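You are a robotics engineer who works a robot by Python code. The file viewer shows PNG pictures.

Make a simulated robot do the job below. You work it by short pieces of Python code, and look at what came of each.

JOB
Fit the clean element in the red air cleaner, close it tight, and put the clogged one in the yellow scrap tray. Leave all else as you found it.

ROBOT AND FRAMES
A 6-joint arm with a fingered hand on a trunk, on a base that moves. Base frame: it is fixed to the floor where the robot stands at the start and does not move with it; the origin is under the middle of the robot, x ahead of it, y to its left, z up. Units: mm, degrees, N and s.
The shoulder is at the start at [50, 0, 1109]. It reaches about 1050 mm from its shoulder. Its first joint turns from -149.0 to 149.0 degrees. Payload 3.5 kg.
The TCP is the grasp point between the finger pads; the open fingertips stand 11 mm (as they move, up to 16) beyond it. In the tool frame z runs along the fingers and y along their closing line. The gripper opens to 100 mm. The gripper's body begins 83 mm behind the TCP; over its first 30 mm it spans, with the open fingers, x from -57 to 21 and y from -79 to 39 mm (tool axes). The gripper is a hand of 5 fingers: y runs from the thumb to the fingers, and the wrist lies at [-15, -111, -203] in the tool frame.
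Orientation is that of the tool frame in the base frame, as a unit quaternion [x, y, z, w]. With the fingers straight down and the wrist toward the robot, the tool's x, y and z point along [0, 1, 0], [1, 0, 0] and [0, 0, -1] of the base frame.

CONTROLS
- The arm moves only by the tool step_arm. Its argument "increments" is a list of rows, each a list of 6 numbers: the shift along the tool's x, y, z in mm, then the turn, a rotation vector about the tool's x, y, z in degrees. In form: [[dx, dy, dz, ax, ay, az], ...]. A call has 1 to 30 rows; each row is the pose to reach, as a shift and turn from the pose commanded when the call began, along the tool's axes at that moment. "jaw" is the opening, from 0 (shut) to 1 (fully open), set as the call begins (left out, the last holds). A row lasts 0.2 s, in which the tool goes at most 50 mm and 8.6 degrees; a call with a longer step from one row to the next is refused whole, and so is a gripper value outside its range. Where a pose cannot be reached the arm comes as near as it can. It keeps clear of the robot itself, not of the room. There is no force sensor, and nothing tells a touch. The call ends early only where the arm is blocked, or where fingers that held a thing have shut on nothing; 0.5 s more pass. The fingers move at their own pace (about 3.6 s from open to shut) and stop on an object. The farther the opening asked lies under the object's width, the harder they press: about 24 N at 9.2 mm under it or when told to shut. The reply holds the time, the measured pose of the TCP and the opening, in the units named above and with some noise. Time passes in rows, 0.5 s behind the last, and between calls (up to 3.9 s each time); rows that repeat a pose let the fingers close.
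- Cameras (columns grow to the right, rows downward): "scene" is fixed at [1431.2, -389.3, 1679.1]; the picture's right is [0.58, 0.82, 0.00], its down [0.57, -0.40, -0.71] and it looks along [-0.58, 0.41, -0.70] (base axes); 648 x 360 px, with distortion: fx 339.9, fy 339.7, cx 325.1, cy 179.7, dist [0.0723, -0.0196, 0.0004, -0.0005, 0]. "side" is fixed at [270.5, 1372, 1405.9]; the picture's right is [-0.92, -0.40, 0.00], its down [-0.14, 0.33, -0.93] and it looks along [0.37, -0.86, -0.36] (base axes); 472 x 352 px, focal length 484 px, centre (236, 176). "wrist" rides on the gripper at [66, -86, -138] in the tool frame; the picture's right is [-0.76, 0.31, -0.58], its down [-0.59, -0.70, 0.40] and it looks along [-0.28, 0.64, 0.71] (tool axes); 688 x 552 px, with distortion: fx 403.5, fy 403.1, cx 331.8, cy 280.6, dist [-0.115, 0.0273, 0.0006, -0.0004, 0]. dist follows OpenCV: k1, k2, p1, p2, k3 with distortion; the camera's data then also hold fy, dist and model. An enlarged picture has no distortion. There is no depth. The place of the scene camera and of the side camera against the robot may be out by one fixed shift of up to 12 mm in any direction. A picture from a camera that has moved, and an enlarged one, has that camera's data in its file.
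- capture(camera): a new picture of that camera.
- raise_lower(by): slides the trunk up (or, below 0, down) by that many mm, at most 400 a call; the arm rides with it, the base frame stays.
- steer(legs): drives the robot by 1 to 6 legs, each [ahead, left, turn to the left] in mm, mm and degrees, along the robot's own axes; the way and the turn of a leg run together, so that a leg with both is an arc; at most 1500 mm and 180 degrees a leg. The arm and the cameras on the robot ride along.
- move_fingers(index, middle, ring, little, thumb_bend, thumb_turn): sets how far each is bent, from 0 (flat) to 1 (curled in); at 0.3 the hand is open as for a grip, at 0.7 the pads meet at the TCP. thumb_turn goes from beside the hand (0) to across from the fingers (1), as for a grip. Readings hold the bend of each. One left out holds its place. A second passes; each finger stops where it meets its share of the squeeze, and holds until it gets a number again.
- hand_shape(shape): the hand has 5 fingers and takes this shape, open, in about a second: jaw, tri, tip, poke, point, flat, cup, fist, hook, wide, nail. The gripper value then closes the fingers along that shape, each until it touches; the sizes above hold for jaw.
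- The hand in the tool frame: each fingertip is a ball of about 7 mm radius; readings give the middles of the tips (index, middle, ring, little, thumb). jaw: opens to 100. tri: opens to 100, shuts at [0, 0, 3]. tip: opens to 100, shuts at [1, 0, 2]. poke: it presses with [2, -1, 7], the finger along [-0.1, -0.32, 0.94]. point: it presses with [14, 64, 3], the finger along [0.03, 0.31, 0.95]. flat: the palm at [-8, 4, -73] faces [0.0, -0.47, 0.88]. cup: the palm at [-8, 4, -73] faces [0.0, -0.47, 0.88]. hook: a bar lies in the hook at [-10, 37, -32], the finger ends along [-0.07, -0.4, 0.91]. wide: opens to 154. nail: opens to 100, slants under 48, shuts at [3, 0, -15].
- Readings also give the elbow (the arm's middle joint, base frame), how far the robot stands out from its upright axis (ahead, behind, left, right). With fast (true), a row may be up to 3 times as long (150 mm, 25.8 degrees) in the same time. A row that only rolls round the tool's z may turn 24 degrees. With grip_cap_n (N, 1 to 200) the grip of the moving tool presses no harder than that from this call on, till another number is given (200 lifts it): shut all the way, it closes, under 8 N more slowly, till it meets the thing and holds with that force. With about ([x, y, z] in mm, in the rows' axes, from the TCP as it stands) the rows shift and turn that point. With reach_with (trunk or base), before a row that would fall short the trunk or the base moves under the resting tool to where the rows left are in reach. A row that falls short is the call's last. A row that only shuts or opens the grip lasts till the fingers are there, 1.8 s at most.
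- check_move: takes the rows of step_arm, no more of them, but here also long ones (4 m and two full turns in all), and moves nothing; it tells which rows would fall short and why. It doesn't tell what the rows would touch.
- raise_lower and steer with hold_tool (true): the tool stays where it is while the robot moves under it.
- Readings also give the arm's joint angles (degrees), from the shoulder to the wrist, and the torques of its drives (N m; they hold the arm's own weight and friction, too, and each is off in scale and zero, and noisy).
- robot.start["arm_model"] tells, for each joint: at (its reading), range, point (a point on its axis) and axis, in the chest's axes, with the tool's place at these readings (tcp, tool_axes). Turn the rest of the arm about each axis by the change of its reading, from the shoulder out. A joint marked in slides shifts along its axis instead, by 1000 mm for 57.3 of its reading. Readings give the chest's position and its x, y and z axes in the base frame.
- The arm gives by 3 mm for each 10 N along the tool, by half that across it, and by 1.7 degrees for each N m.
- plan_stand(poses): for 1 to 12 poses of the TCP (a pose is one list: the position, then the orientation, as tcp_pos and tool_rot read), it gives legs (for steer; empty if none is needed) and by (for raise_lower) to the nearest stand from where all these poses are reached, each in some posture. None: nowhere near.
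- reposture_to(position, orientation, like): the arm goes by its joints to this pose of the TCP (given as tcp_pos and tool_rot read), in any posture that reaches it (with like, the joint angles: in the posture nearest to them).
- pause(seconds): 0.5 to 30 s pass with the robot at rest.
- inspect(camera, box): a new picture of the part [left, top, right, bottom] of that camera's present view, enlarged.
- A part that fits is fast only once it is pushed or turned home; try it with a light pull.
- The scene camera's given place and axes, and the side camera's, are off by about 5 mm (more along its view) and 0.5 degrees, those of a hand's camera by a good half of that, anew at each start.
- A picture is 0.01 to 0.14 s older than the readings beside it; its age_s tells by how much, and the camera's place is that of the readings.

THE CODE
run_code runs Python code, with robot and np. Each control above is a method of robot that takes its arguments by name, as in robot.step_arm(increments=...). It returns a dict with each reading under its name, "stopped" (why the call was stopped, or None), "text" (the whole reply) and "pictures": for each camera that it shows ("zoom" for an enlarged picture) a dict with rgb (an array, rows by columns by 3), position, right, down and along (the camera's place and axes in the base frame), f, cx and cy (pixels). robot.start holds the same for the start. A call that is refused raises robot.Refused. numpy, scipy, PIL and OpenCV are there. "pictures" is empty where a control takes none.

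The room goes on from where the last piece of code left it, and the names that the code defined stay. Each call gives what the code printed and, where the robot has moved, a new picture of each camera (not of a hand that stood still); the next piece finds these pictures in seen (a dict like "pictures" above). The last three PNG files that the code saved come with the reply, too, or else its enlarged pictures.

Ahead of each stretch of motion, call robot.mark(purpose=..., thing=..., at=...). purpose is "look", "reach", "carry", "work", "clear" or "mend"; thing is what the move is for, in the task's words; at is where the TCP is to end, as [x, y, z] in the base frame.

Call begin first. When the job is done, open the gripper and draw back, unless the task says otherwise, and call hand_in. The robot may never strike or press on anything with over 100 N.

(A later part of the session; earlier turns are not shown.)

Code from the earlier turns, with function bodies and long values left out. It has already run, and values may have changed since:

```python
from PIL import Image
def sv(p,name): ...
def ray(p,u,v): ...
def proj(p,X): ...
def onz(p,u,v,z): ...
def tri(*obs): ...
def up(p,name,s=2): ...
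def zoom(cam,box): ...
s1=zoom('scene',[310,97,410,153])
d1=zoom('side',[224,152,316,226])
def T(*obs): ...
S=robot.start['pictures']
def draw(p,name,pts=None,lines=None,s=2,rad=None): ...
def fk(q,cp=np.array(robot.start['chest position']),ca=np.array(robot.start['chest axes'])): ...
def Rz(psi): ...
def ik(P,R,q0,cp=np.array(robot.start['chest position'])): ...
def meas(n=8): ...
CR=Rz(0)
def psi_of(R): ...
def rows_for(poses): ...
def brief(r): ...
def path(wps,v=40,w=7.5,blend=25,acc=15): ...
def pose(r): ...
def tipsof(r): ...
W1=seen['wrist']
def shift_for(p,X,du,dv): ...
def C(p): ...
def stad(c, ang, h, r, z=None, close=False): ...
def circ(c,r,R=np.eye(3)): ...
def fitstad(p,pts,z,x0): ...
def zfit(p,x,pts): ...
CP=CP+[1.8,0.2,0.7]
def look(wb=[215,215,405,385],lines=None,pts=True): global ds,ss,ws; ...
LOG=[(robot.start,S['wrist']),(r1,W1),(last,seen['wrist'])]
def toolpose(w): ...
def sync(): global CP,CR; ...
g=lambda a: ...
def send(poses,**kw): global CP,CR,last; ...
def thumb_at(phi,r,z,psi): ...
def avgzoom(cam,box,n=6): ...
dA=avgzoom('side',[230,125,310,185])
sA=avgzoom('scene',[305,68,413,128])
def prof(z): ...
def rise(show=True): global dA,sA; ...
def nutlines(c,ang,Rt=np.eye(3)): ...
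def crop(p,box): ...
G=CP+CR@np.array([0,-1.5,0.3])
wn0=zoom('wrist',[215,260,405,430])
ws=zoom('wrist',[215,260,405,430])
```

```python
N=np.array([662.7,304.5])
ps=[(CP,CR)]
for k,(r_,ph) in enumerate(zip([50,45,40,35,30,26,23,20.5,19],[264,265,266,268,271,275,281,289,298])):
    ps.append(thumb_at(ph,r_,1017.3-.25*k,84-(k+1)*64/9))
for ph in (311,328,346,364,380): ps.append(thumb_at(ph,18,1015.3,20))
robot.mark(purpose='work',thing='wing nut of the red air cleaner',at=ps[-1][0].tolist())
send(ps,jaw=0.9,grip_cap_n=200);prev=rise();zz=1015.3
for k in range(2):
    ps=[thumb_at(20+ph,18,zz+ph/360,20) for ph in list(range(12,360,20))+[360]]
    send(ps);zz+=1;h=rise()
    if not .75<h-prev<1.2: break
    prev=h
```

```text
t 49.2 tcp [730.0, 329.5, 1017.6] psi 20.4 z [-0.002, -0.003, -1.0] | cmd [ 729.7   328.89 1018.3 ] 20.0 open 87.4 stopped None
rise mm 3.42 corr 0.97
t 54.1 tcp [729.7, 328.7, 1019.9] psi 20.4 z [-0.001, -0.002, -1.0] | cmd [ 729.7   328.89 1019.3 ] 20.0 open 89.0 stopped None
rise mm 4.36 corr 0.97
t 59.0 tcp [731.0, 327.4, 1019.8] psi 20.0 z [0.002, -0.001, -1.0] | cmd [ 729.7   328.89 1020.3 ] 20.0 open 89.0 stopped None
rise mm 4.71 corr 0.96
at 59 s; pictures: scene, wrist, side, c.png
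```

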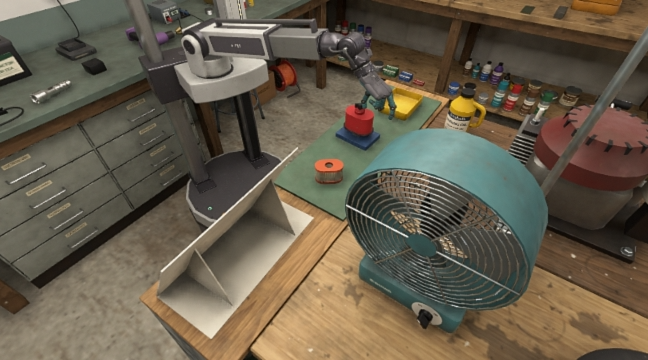

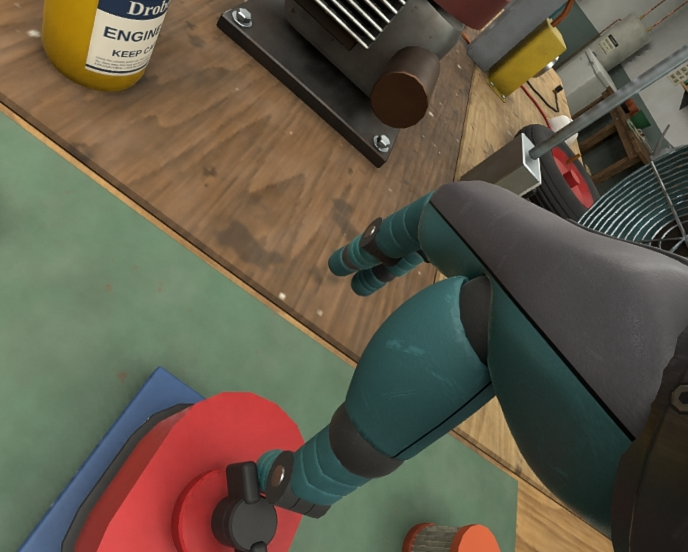

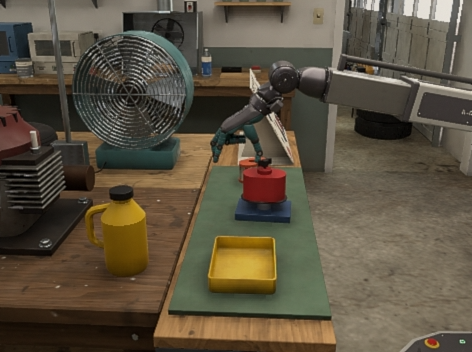

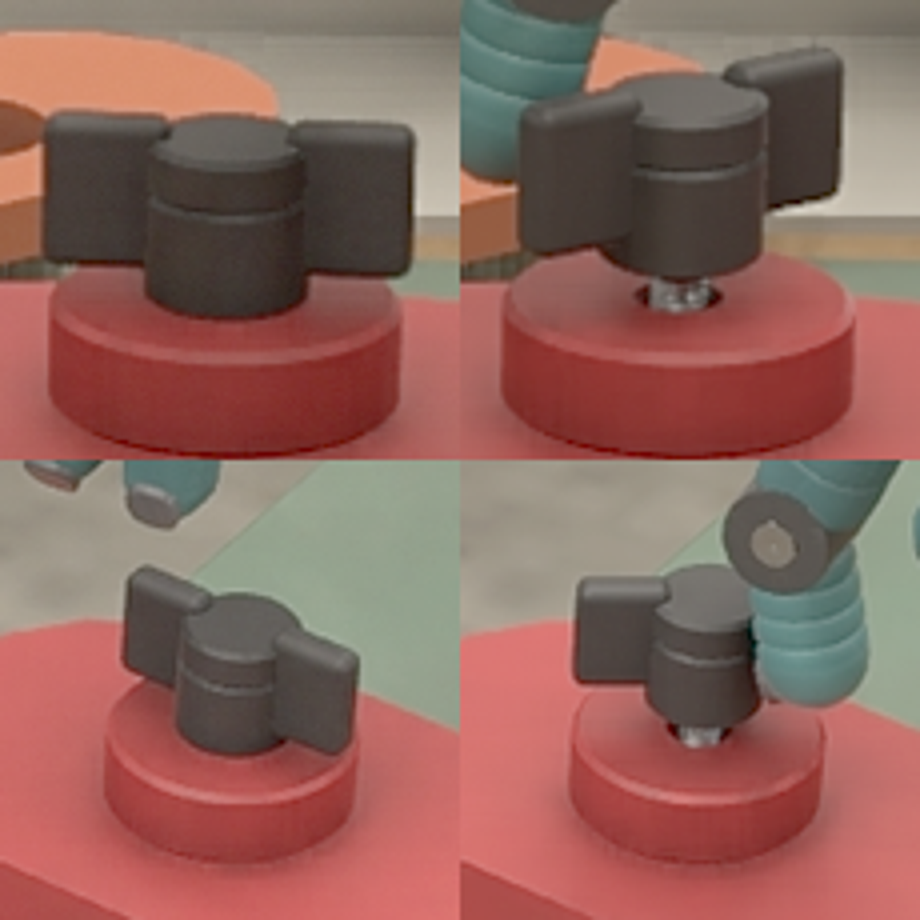

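```python
dprev=dA
ps=[thumb_at(20+ph,17.8,1017.3,20) for ph in list(range(12,160,18))+[162]]
robot.mark(purpose='work',thing='wing nut of the red air cleaner',at=ps[-1][0].tolist())
send(ps);rise()
draw(crop(sA,[270,180,385,295]),'b.png',lines=nutlines([662.2,304.8,1004.6],34),s=6)
```

```text
t 61.4 tcp [695.5, 321.1, 1020.2] psi 20.0 z [-0.001, -0.002, -1.0] | cmd [ 695.    322.11 1020.3 ] 20.0 open 89.0 stopped None
rise mm 4.98 corr 0.97
at 61 s; pictures: scene, wrist, side, c.png, b.png
```

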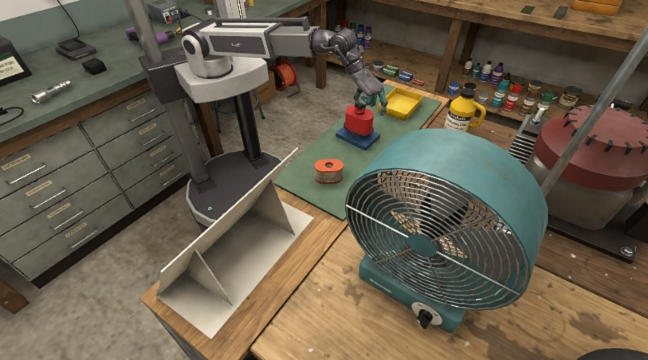

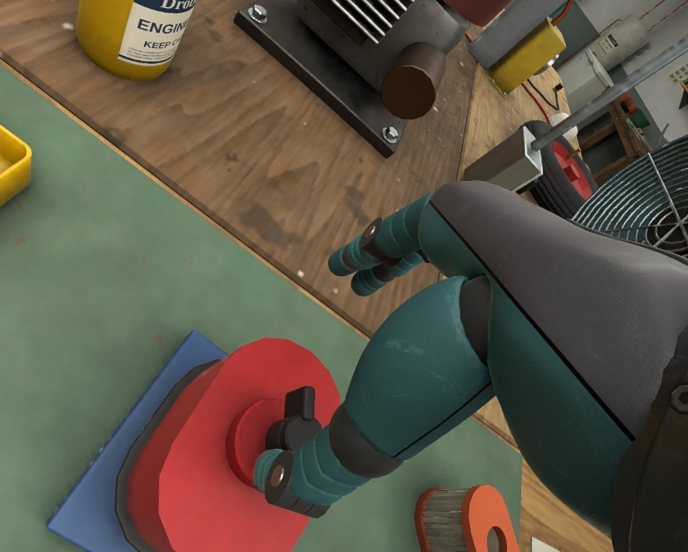

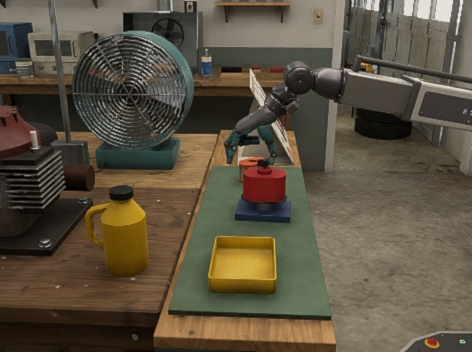

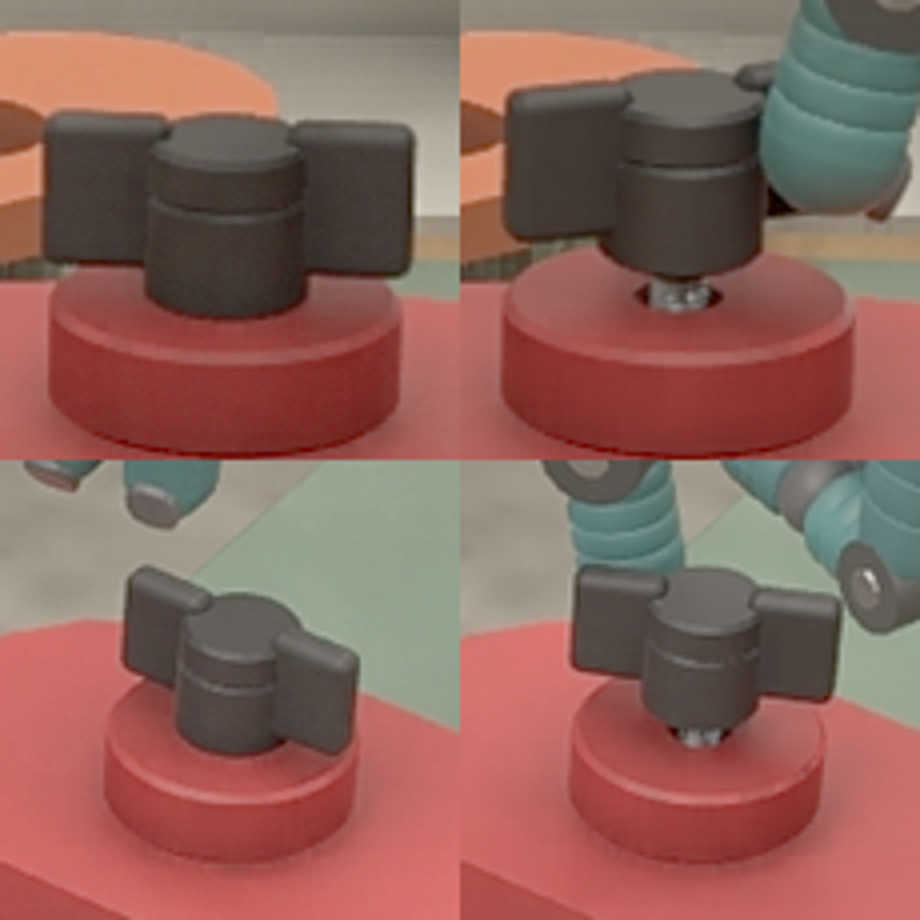

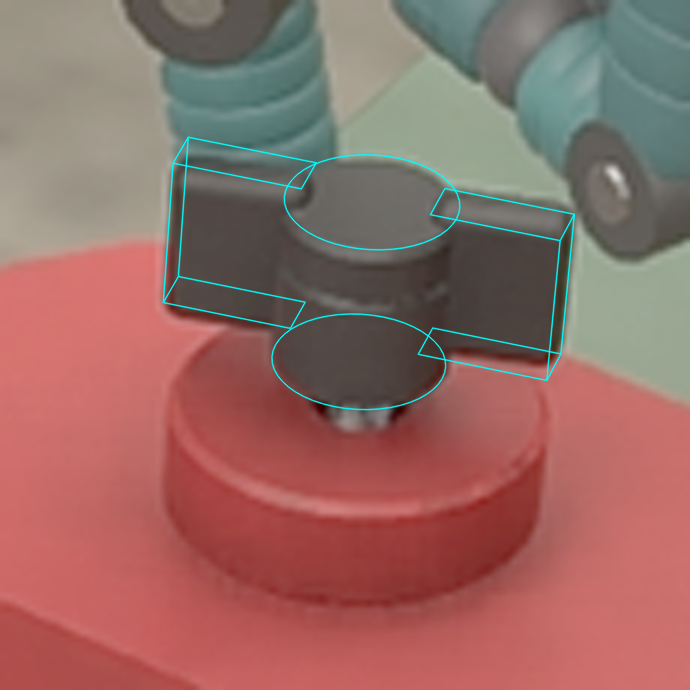

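```python
G=np.array([662.0,304.6,1019.3])
robot.mark(purpose='reach',thing='wing nut of the red air cleaner',at=G.tolist())
ps=path([[668,308,1019.8,-8],[*G,-52]],v=14,w=8.3,acc=20,blend=10)
send(ps[:1]);send(ps[1:],jaw=0.28)
ws=zoom('wrist',[215,260,405,430]);up(ws,'b.png');rise()
```

```text
t 62.1 tcp [688.9, 317.9, 1021.3] psi 12.8 z [0.001, 0.002, -1.0] | cmd [ 688.17  318.54 1020.17] 12.9 open 89.0 stopped None
t 64.2 tcp [662.4, 304.3, 1019.2] psi -52.1 z [0.001, -0.002, -1.0] | cmd [ 662.   304.6 1019.3] -52.0 open 27.9 stopped None
rise mm -1.78 corr 0.38
at 64 s; pictures: scene, wrist, side, b.png, c.png
```

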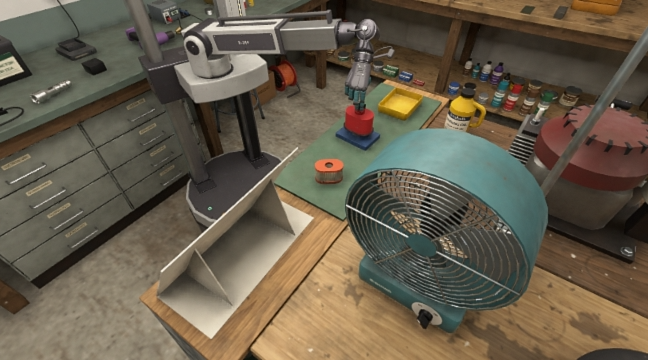

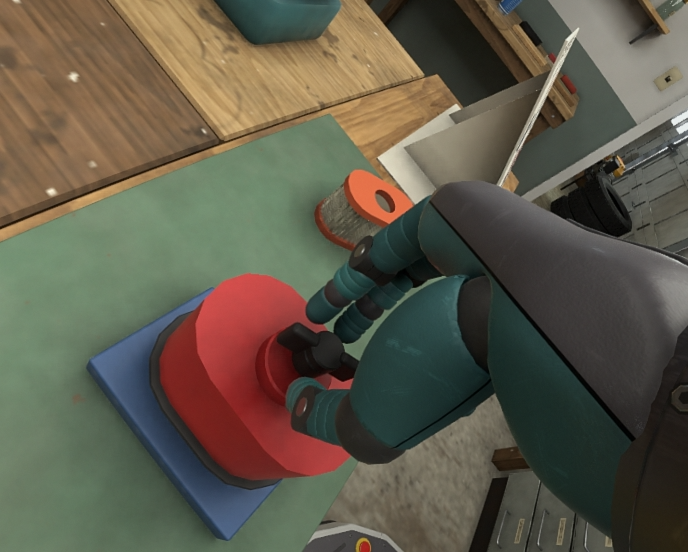

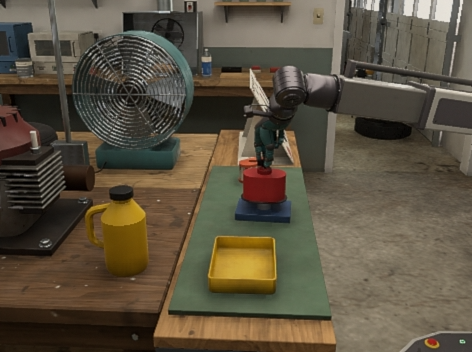

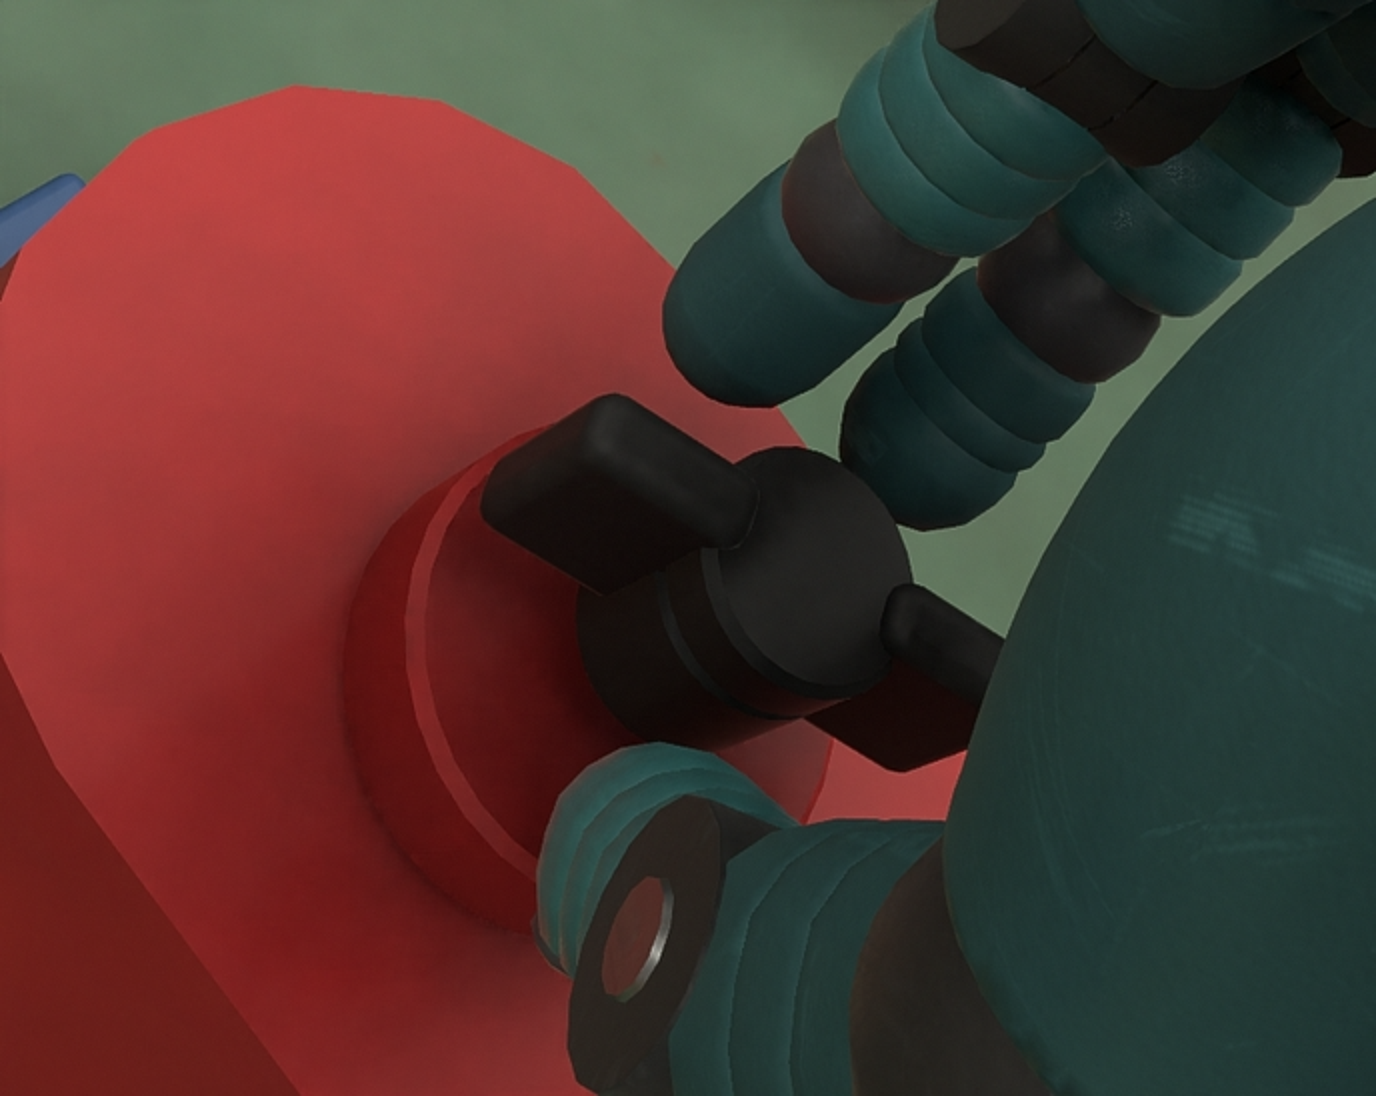

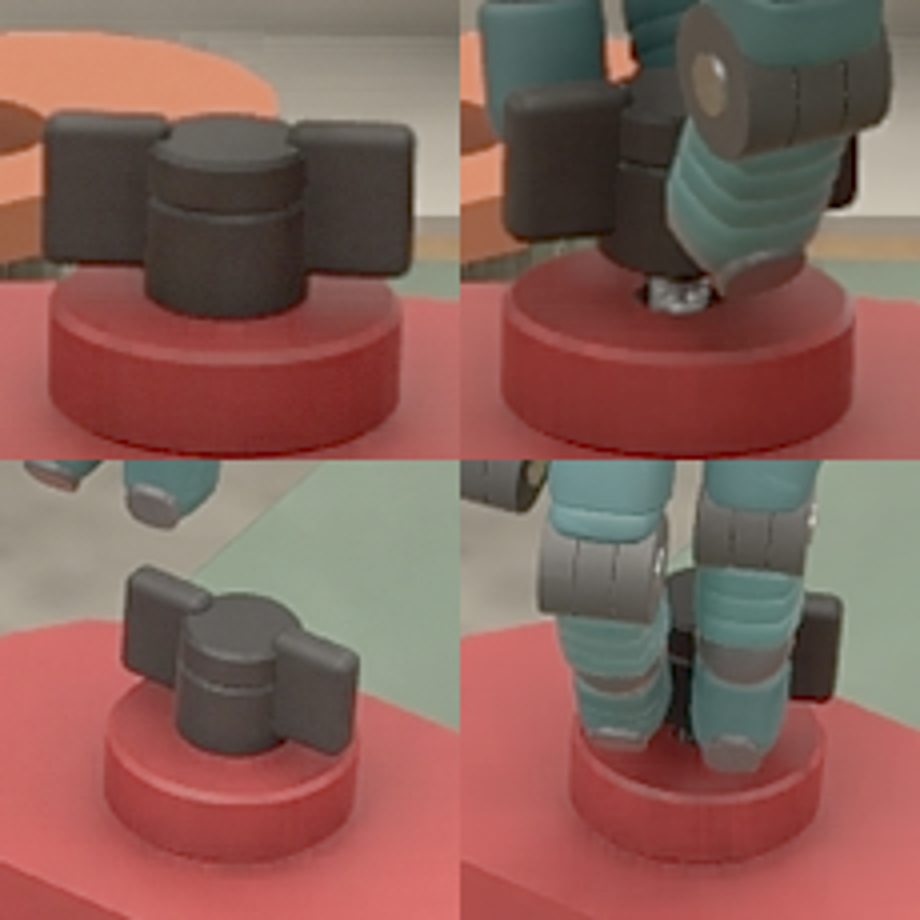

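```python
G=CP+CR@np.array([-0.5,0.2,0.8])
send([(G,CR)]*7,jaw=0,grip_cap_n=10);print(last['fingertips'])
wn0=zoom('wrist',[215,260,405,430]);Wn0=robot.capture(camera='wrist')['pictures']['wrist'];Gn0=(CP.copy(),CR.copy())
robot.mark(purpose='carry',thing='wing nut of the red air cleaner',at=[650,165,889])
send([(G+[0,0,2.5],CR),(G+[0,0,6],CR)])
rise();ws=zoom('wrist',[215,260,405,430]);up(wn0,'a.png',1);up(ws,'b.png',1);print(last['fingertips'])
```

```text
t 67.1 tcp [662.1, 305.0, 1018.0] psi -51.9 z [-0.001, -0.004, -1.0] | cmd [ 661.73  304.13 1018.5 ] -52.0 open 8.8 stopped None
[[9.6, 10.1, 2.7], [-8.8, 11.8, 3.7], [-23.2, -20.1, -54.8], [-31.7, -17.5, -62.4], [-0.2, -13.6, 3.1]]
t 67.8 tcp [663.4, 303.9, 1022.6] psi -51.9 z [-0.001, -0.004, -1.0] | cmd [ 661.73  304.13 1024.5 ] -52.0 open 12.1 stopped None
rise mm 2.36 corr 0.43
[[9.6, 10.1, 2.7], [-8.2, 10.8, 4.8], [-23.4, -19.4, -55.3], [-31.7, -17.5, -62.4], [-0.2, -13.6, 3.1]]
at 68 s; pictures: scene, wrist, side, c.png, a.png, b.png
```

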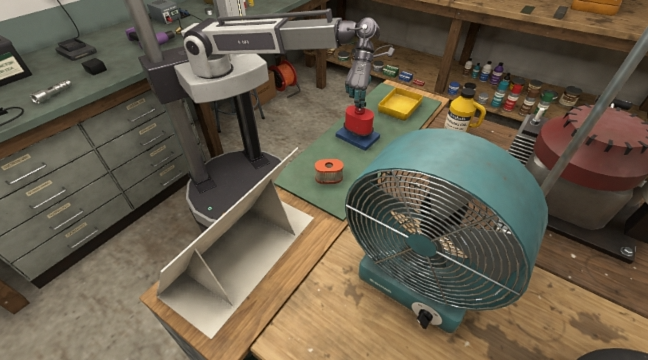

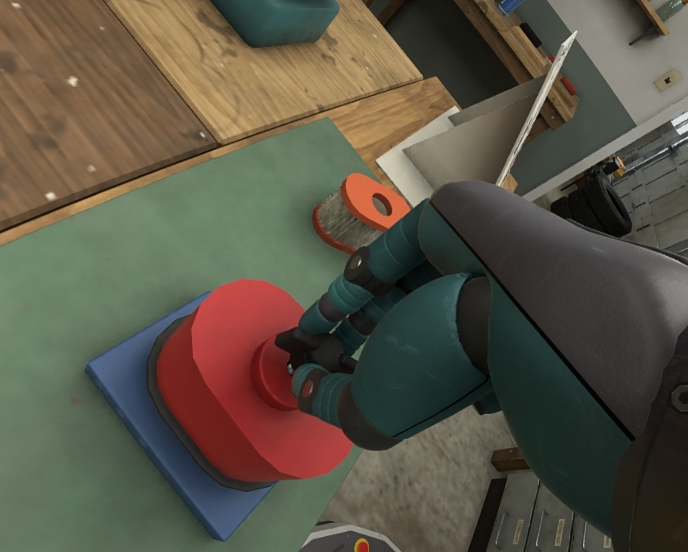

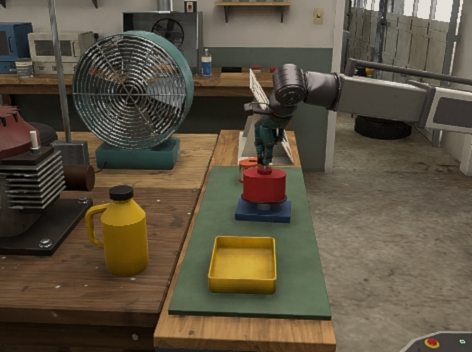

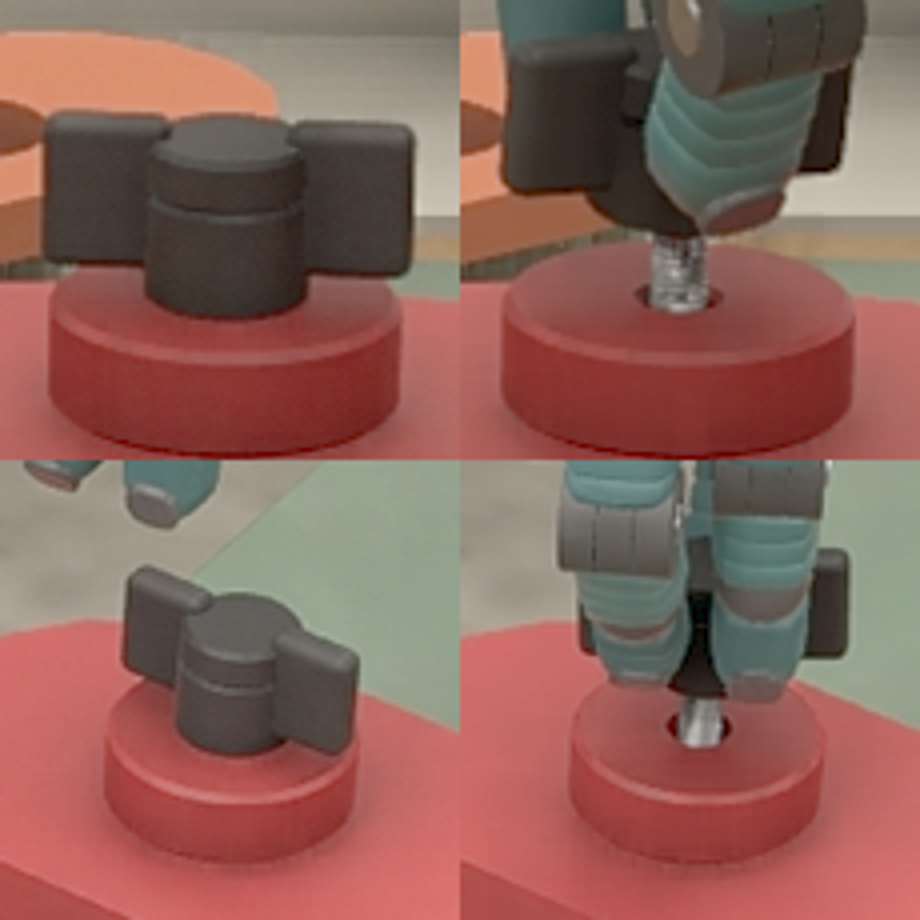

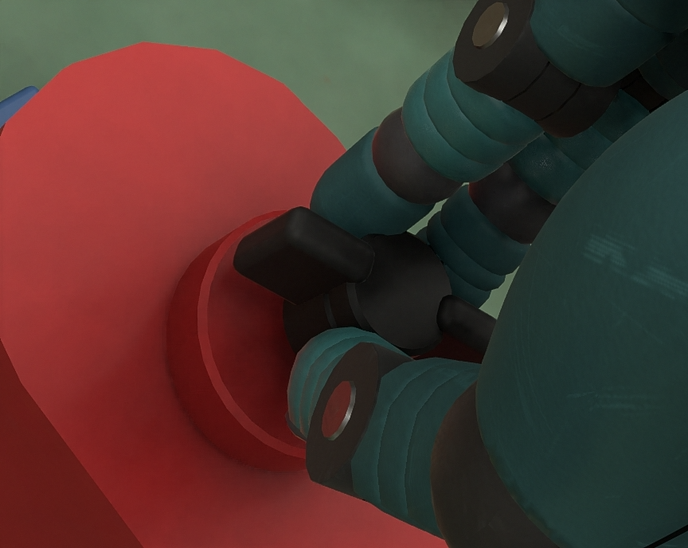

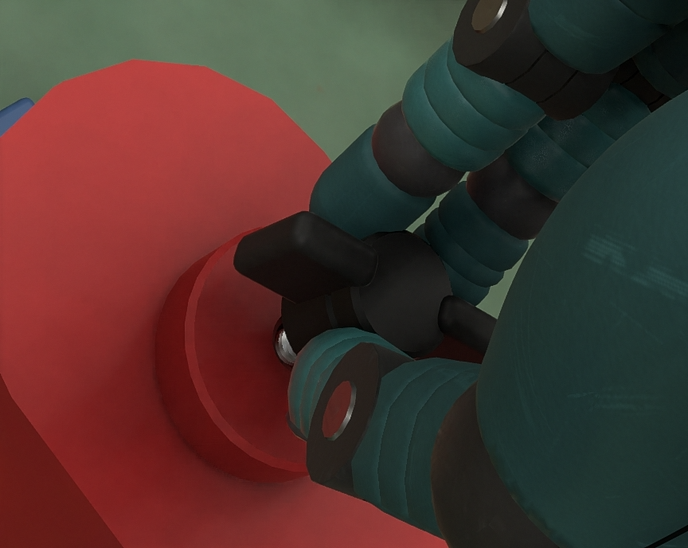

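```python
print('stain',tri((W1,63,438),(LOG[2][1],77,454),(LOG[3][1],99,344),(C(s1),534,154.5)))
print('base foot',T((C(s1),901,522),(C(d1),140,648)))
NP=np.array([660.,437.])
robot.mark(purpose='carry',thing='wing nut of the red air cleaner',at=[660,437,890])
send(path([[CP[0],CP[1],1048,-52],[*NP,1040,-52],[*NP,893,-52]],v=36,acc=9,blend=40))
def look2(X,wb=[215,260,405,430],lines=None,half=45,s=2):
    global ws,ss,ds
    ws=zoom('wrist',wb)
    u,v=proj(C(S['scene']),X)[0];ss=avgzoom('scene',[int(u-54),int(v-30),int(u+54),int(v+30)],3)
    u,v=proj(C(S['side']),X)[0];ds=avgzoom('side',[int(u-half),int(v-half*.75),int(u+half),int(v+half*.75)],3)
    for p,n in((ws,'a'),(ss,'b'),(ds,'c')):
        q=dict(p);q['rgb']=(255*(p['rgb']/255.)**.7).astype(np.uint8);draw(q,n+'.png',lines=lines,s=s)
    print(last['fingertips'],last['joint torques'])
look2(CP+[0,-30,30],half=55)
```

```text
stain (array([701.12, 393.32, 937.56]), [9.2, 7.5, 19.5, 32.6])
base foot (array([713.56, 371.82, 876.88]), [0.6, 0.6])
t 70.7 tcp [662.7, 437.3, 892.8] psi -51.9 z [-0.001, -0.004, -1.0] | cmd [660. 437. 893.] -52.0 open 12.1 stopped None
[[9.6, 10.1, 2.7], [-8.2, 10.8, 4.8], [-23.4, -19.4, -55.3], [-31.7, -17.5, -62.4], [-0.2, -13.6, 3.1]] [-0.55, 18.28, -1.24, -1.5, -0.5, 0.11, 0.09]
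at 71 s; pictures: scene, wrist, side, a.png, b.png, c.png
```

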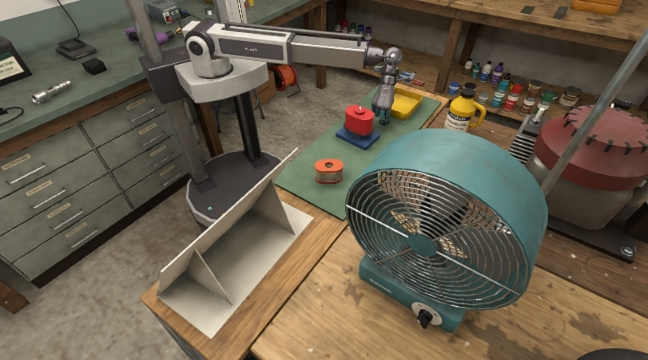

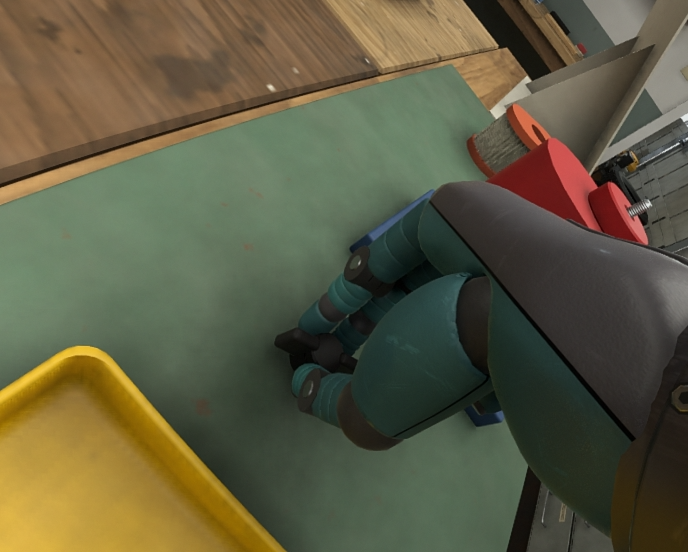

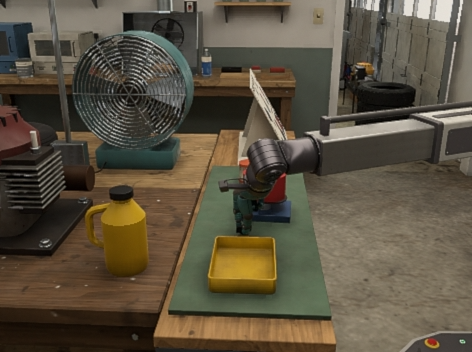

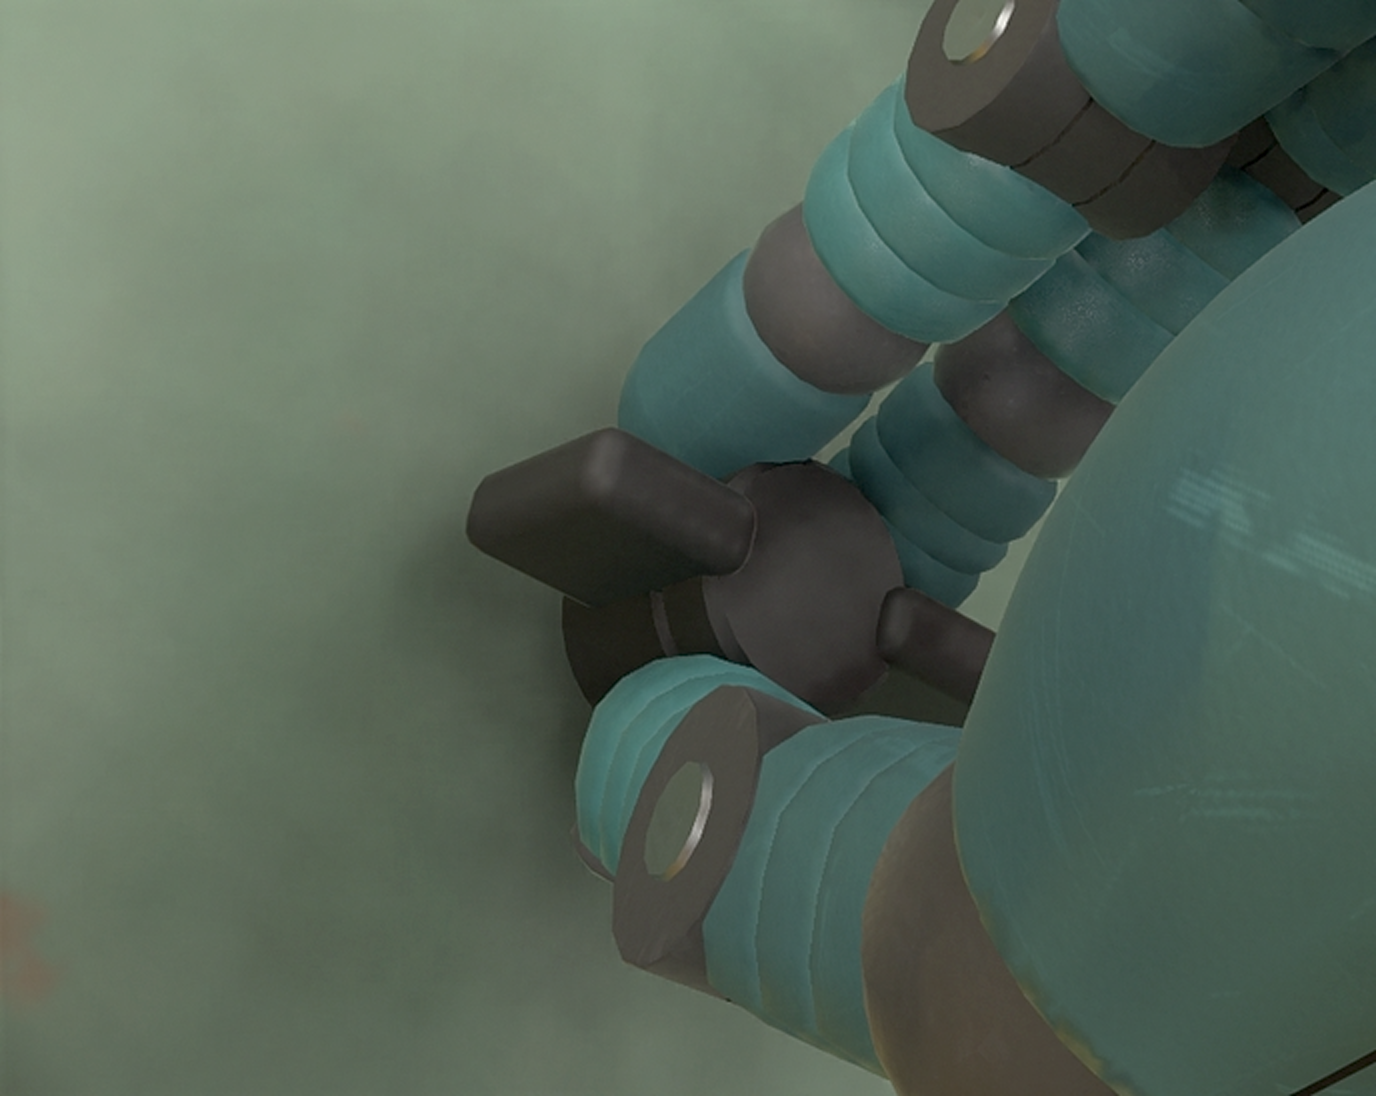

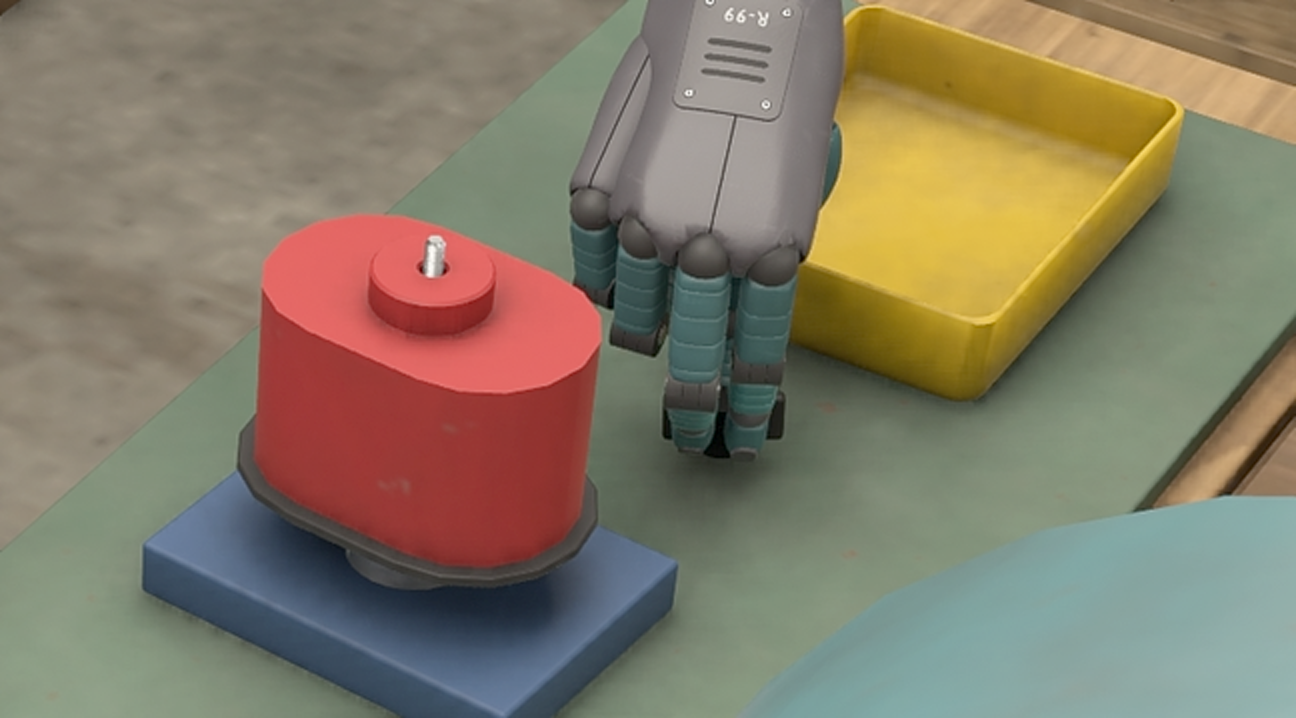

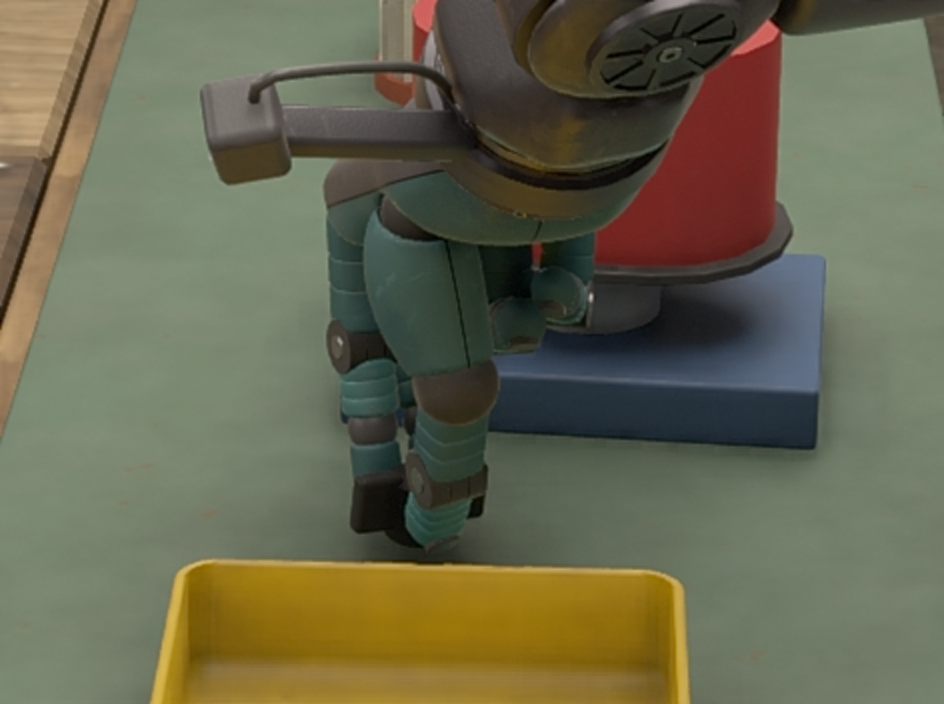

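```python
X,e=tri((seen['wrist'],202,406),(ss,414,204));print('stain',X,e)
print('stud top',tri((seen['wrist'],651,203),(ss,435/2,240/2)))
ss_stud=ss
send([(np.r_[NP,889.2],CR)])
w_=zoom('wrist',[215,260,405,430]);NG=(CP.copy(),CR.copy())
robot.mark(purpose='clear',thing='wing nut of the red air cleaner',at=[660,437,930])
send([(CP,CR)],jaw=0.27)
wnut_rel=zoom('wrist',[215,260,405,430])
Image.fromarray(g(np.concatenate([w_['rgb'],wnut_rel['rgb']],1))).save('a.png')
```

```text
stain [664.09 488.16 876.99] [1.8, 1.8]
stud top (array([ 663.52,  305.1 , 1008.28]), [1.8, 1.8])
t 71.2 tcp [662.0, 435.4, 889.0] psi -51.9 z [-0.001, -0.004, -1.0] | cmd [660.  437.  889.2] -52.0 open 11.6 stopped None
t 72.9 tcp [662.3, 435.7, 888.9] psi -51.9 z [-0.001, -0.004, -1.0] | cmd [660.  437.  889.2] -52.0 open 25.9 stopped None
at 73 s; pictures: scene, wrist, side, a.png
```

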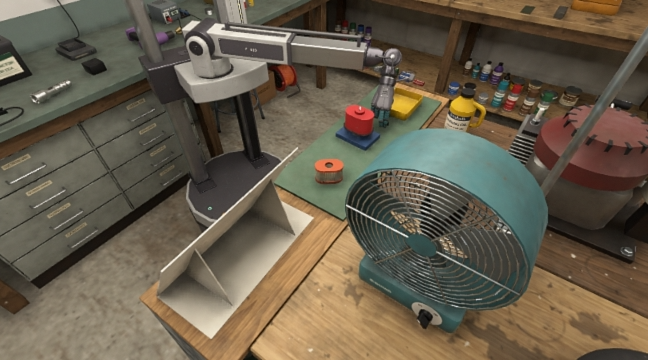

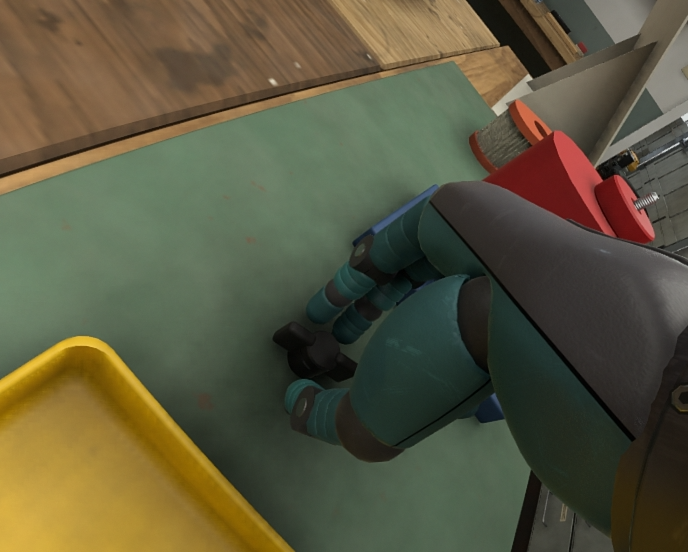

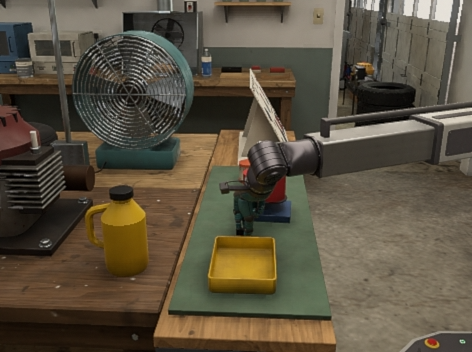

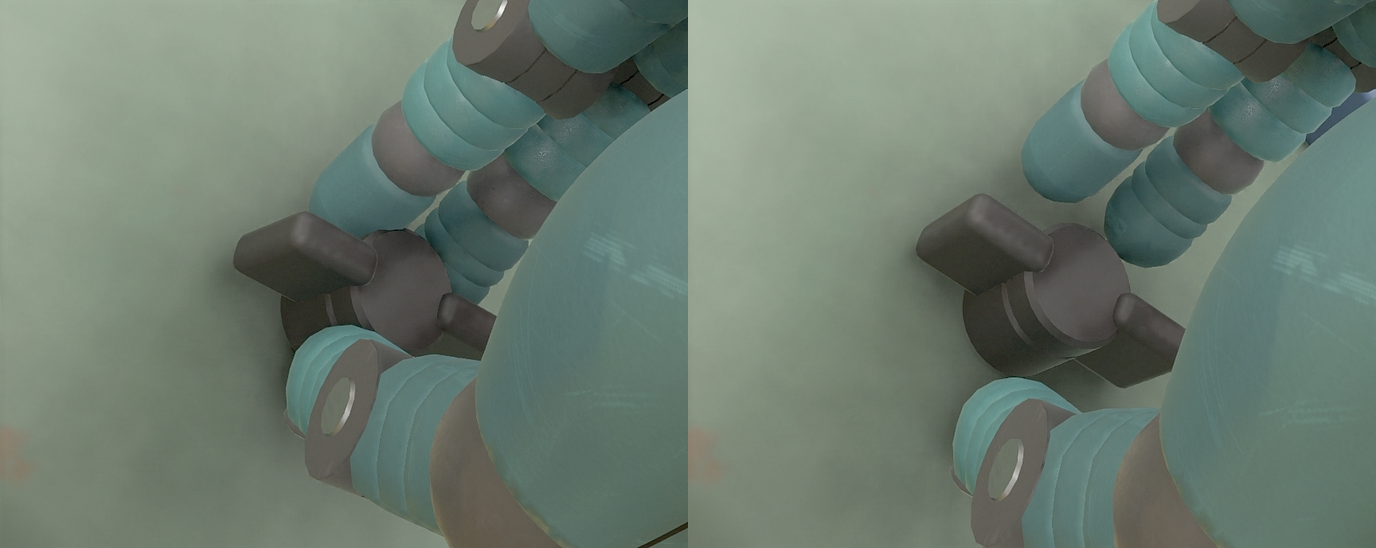

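```python
GC=np.array([662.3,304.6,973.])
robot.mark(purpose='reach',thing='cover of the red air cleaner',at=GC.tolist())
send(path([[*NP,1040,-58],[GC[0],GC[1],1040,-73.9],[*GC,-73.9]],v=30,acc=9,blend=35),jaw=0.92)
look2(CP,wb=[90,230,440,540],half=55)
```

```text
t 76.2 tcp [663.9, 301.4, 973.2] psi -73.7 z [-0.002, -0.0, -1.0] | cmd [662.3 304.6 973. ] -73.9 open 94.8 stopped None
[[9.1, 52.0, 1.0], [-8.1, 52.4, 2.8], [-22.2, -16.5, -41.3], [-32.4, -16.1, -49.5], [0.0, -55.1, 3.5]] [0.24, 17.03, -0.56, 1.21, -0.41, -0.09, -0.05]
at 76 s; pictures: scene, wrist, side, a.png, b.png, c.png
```

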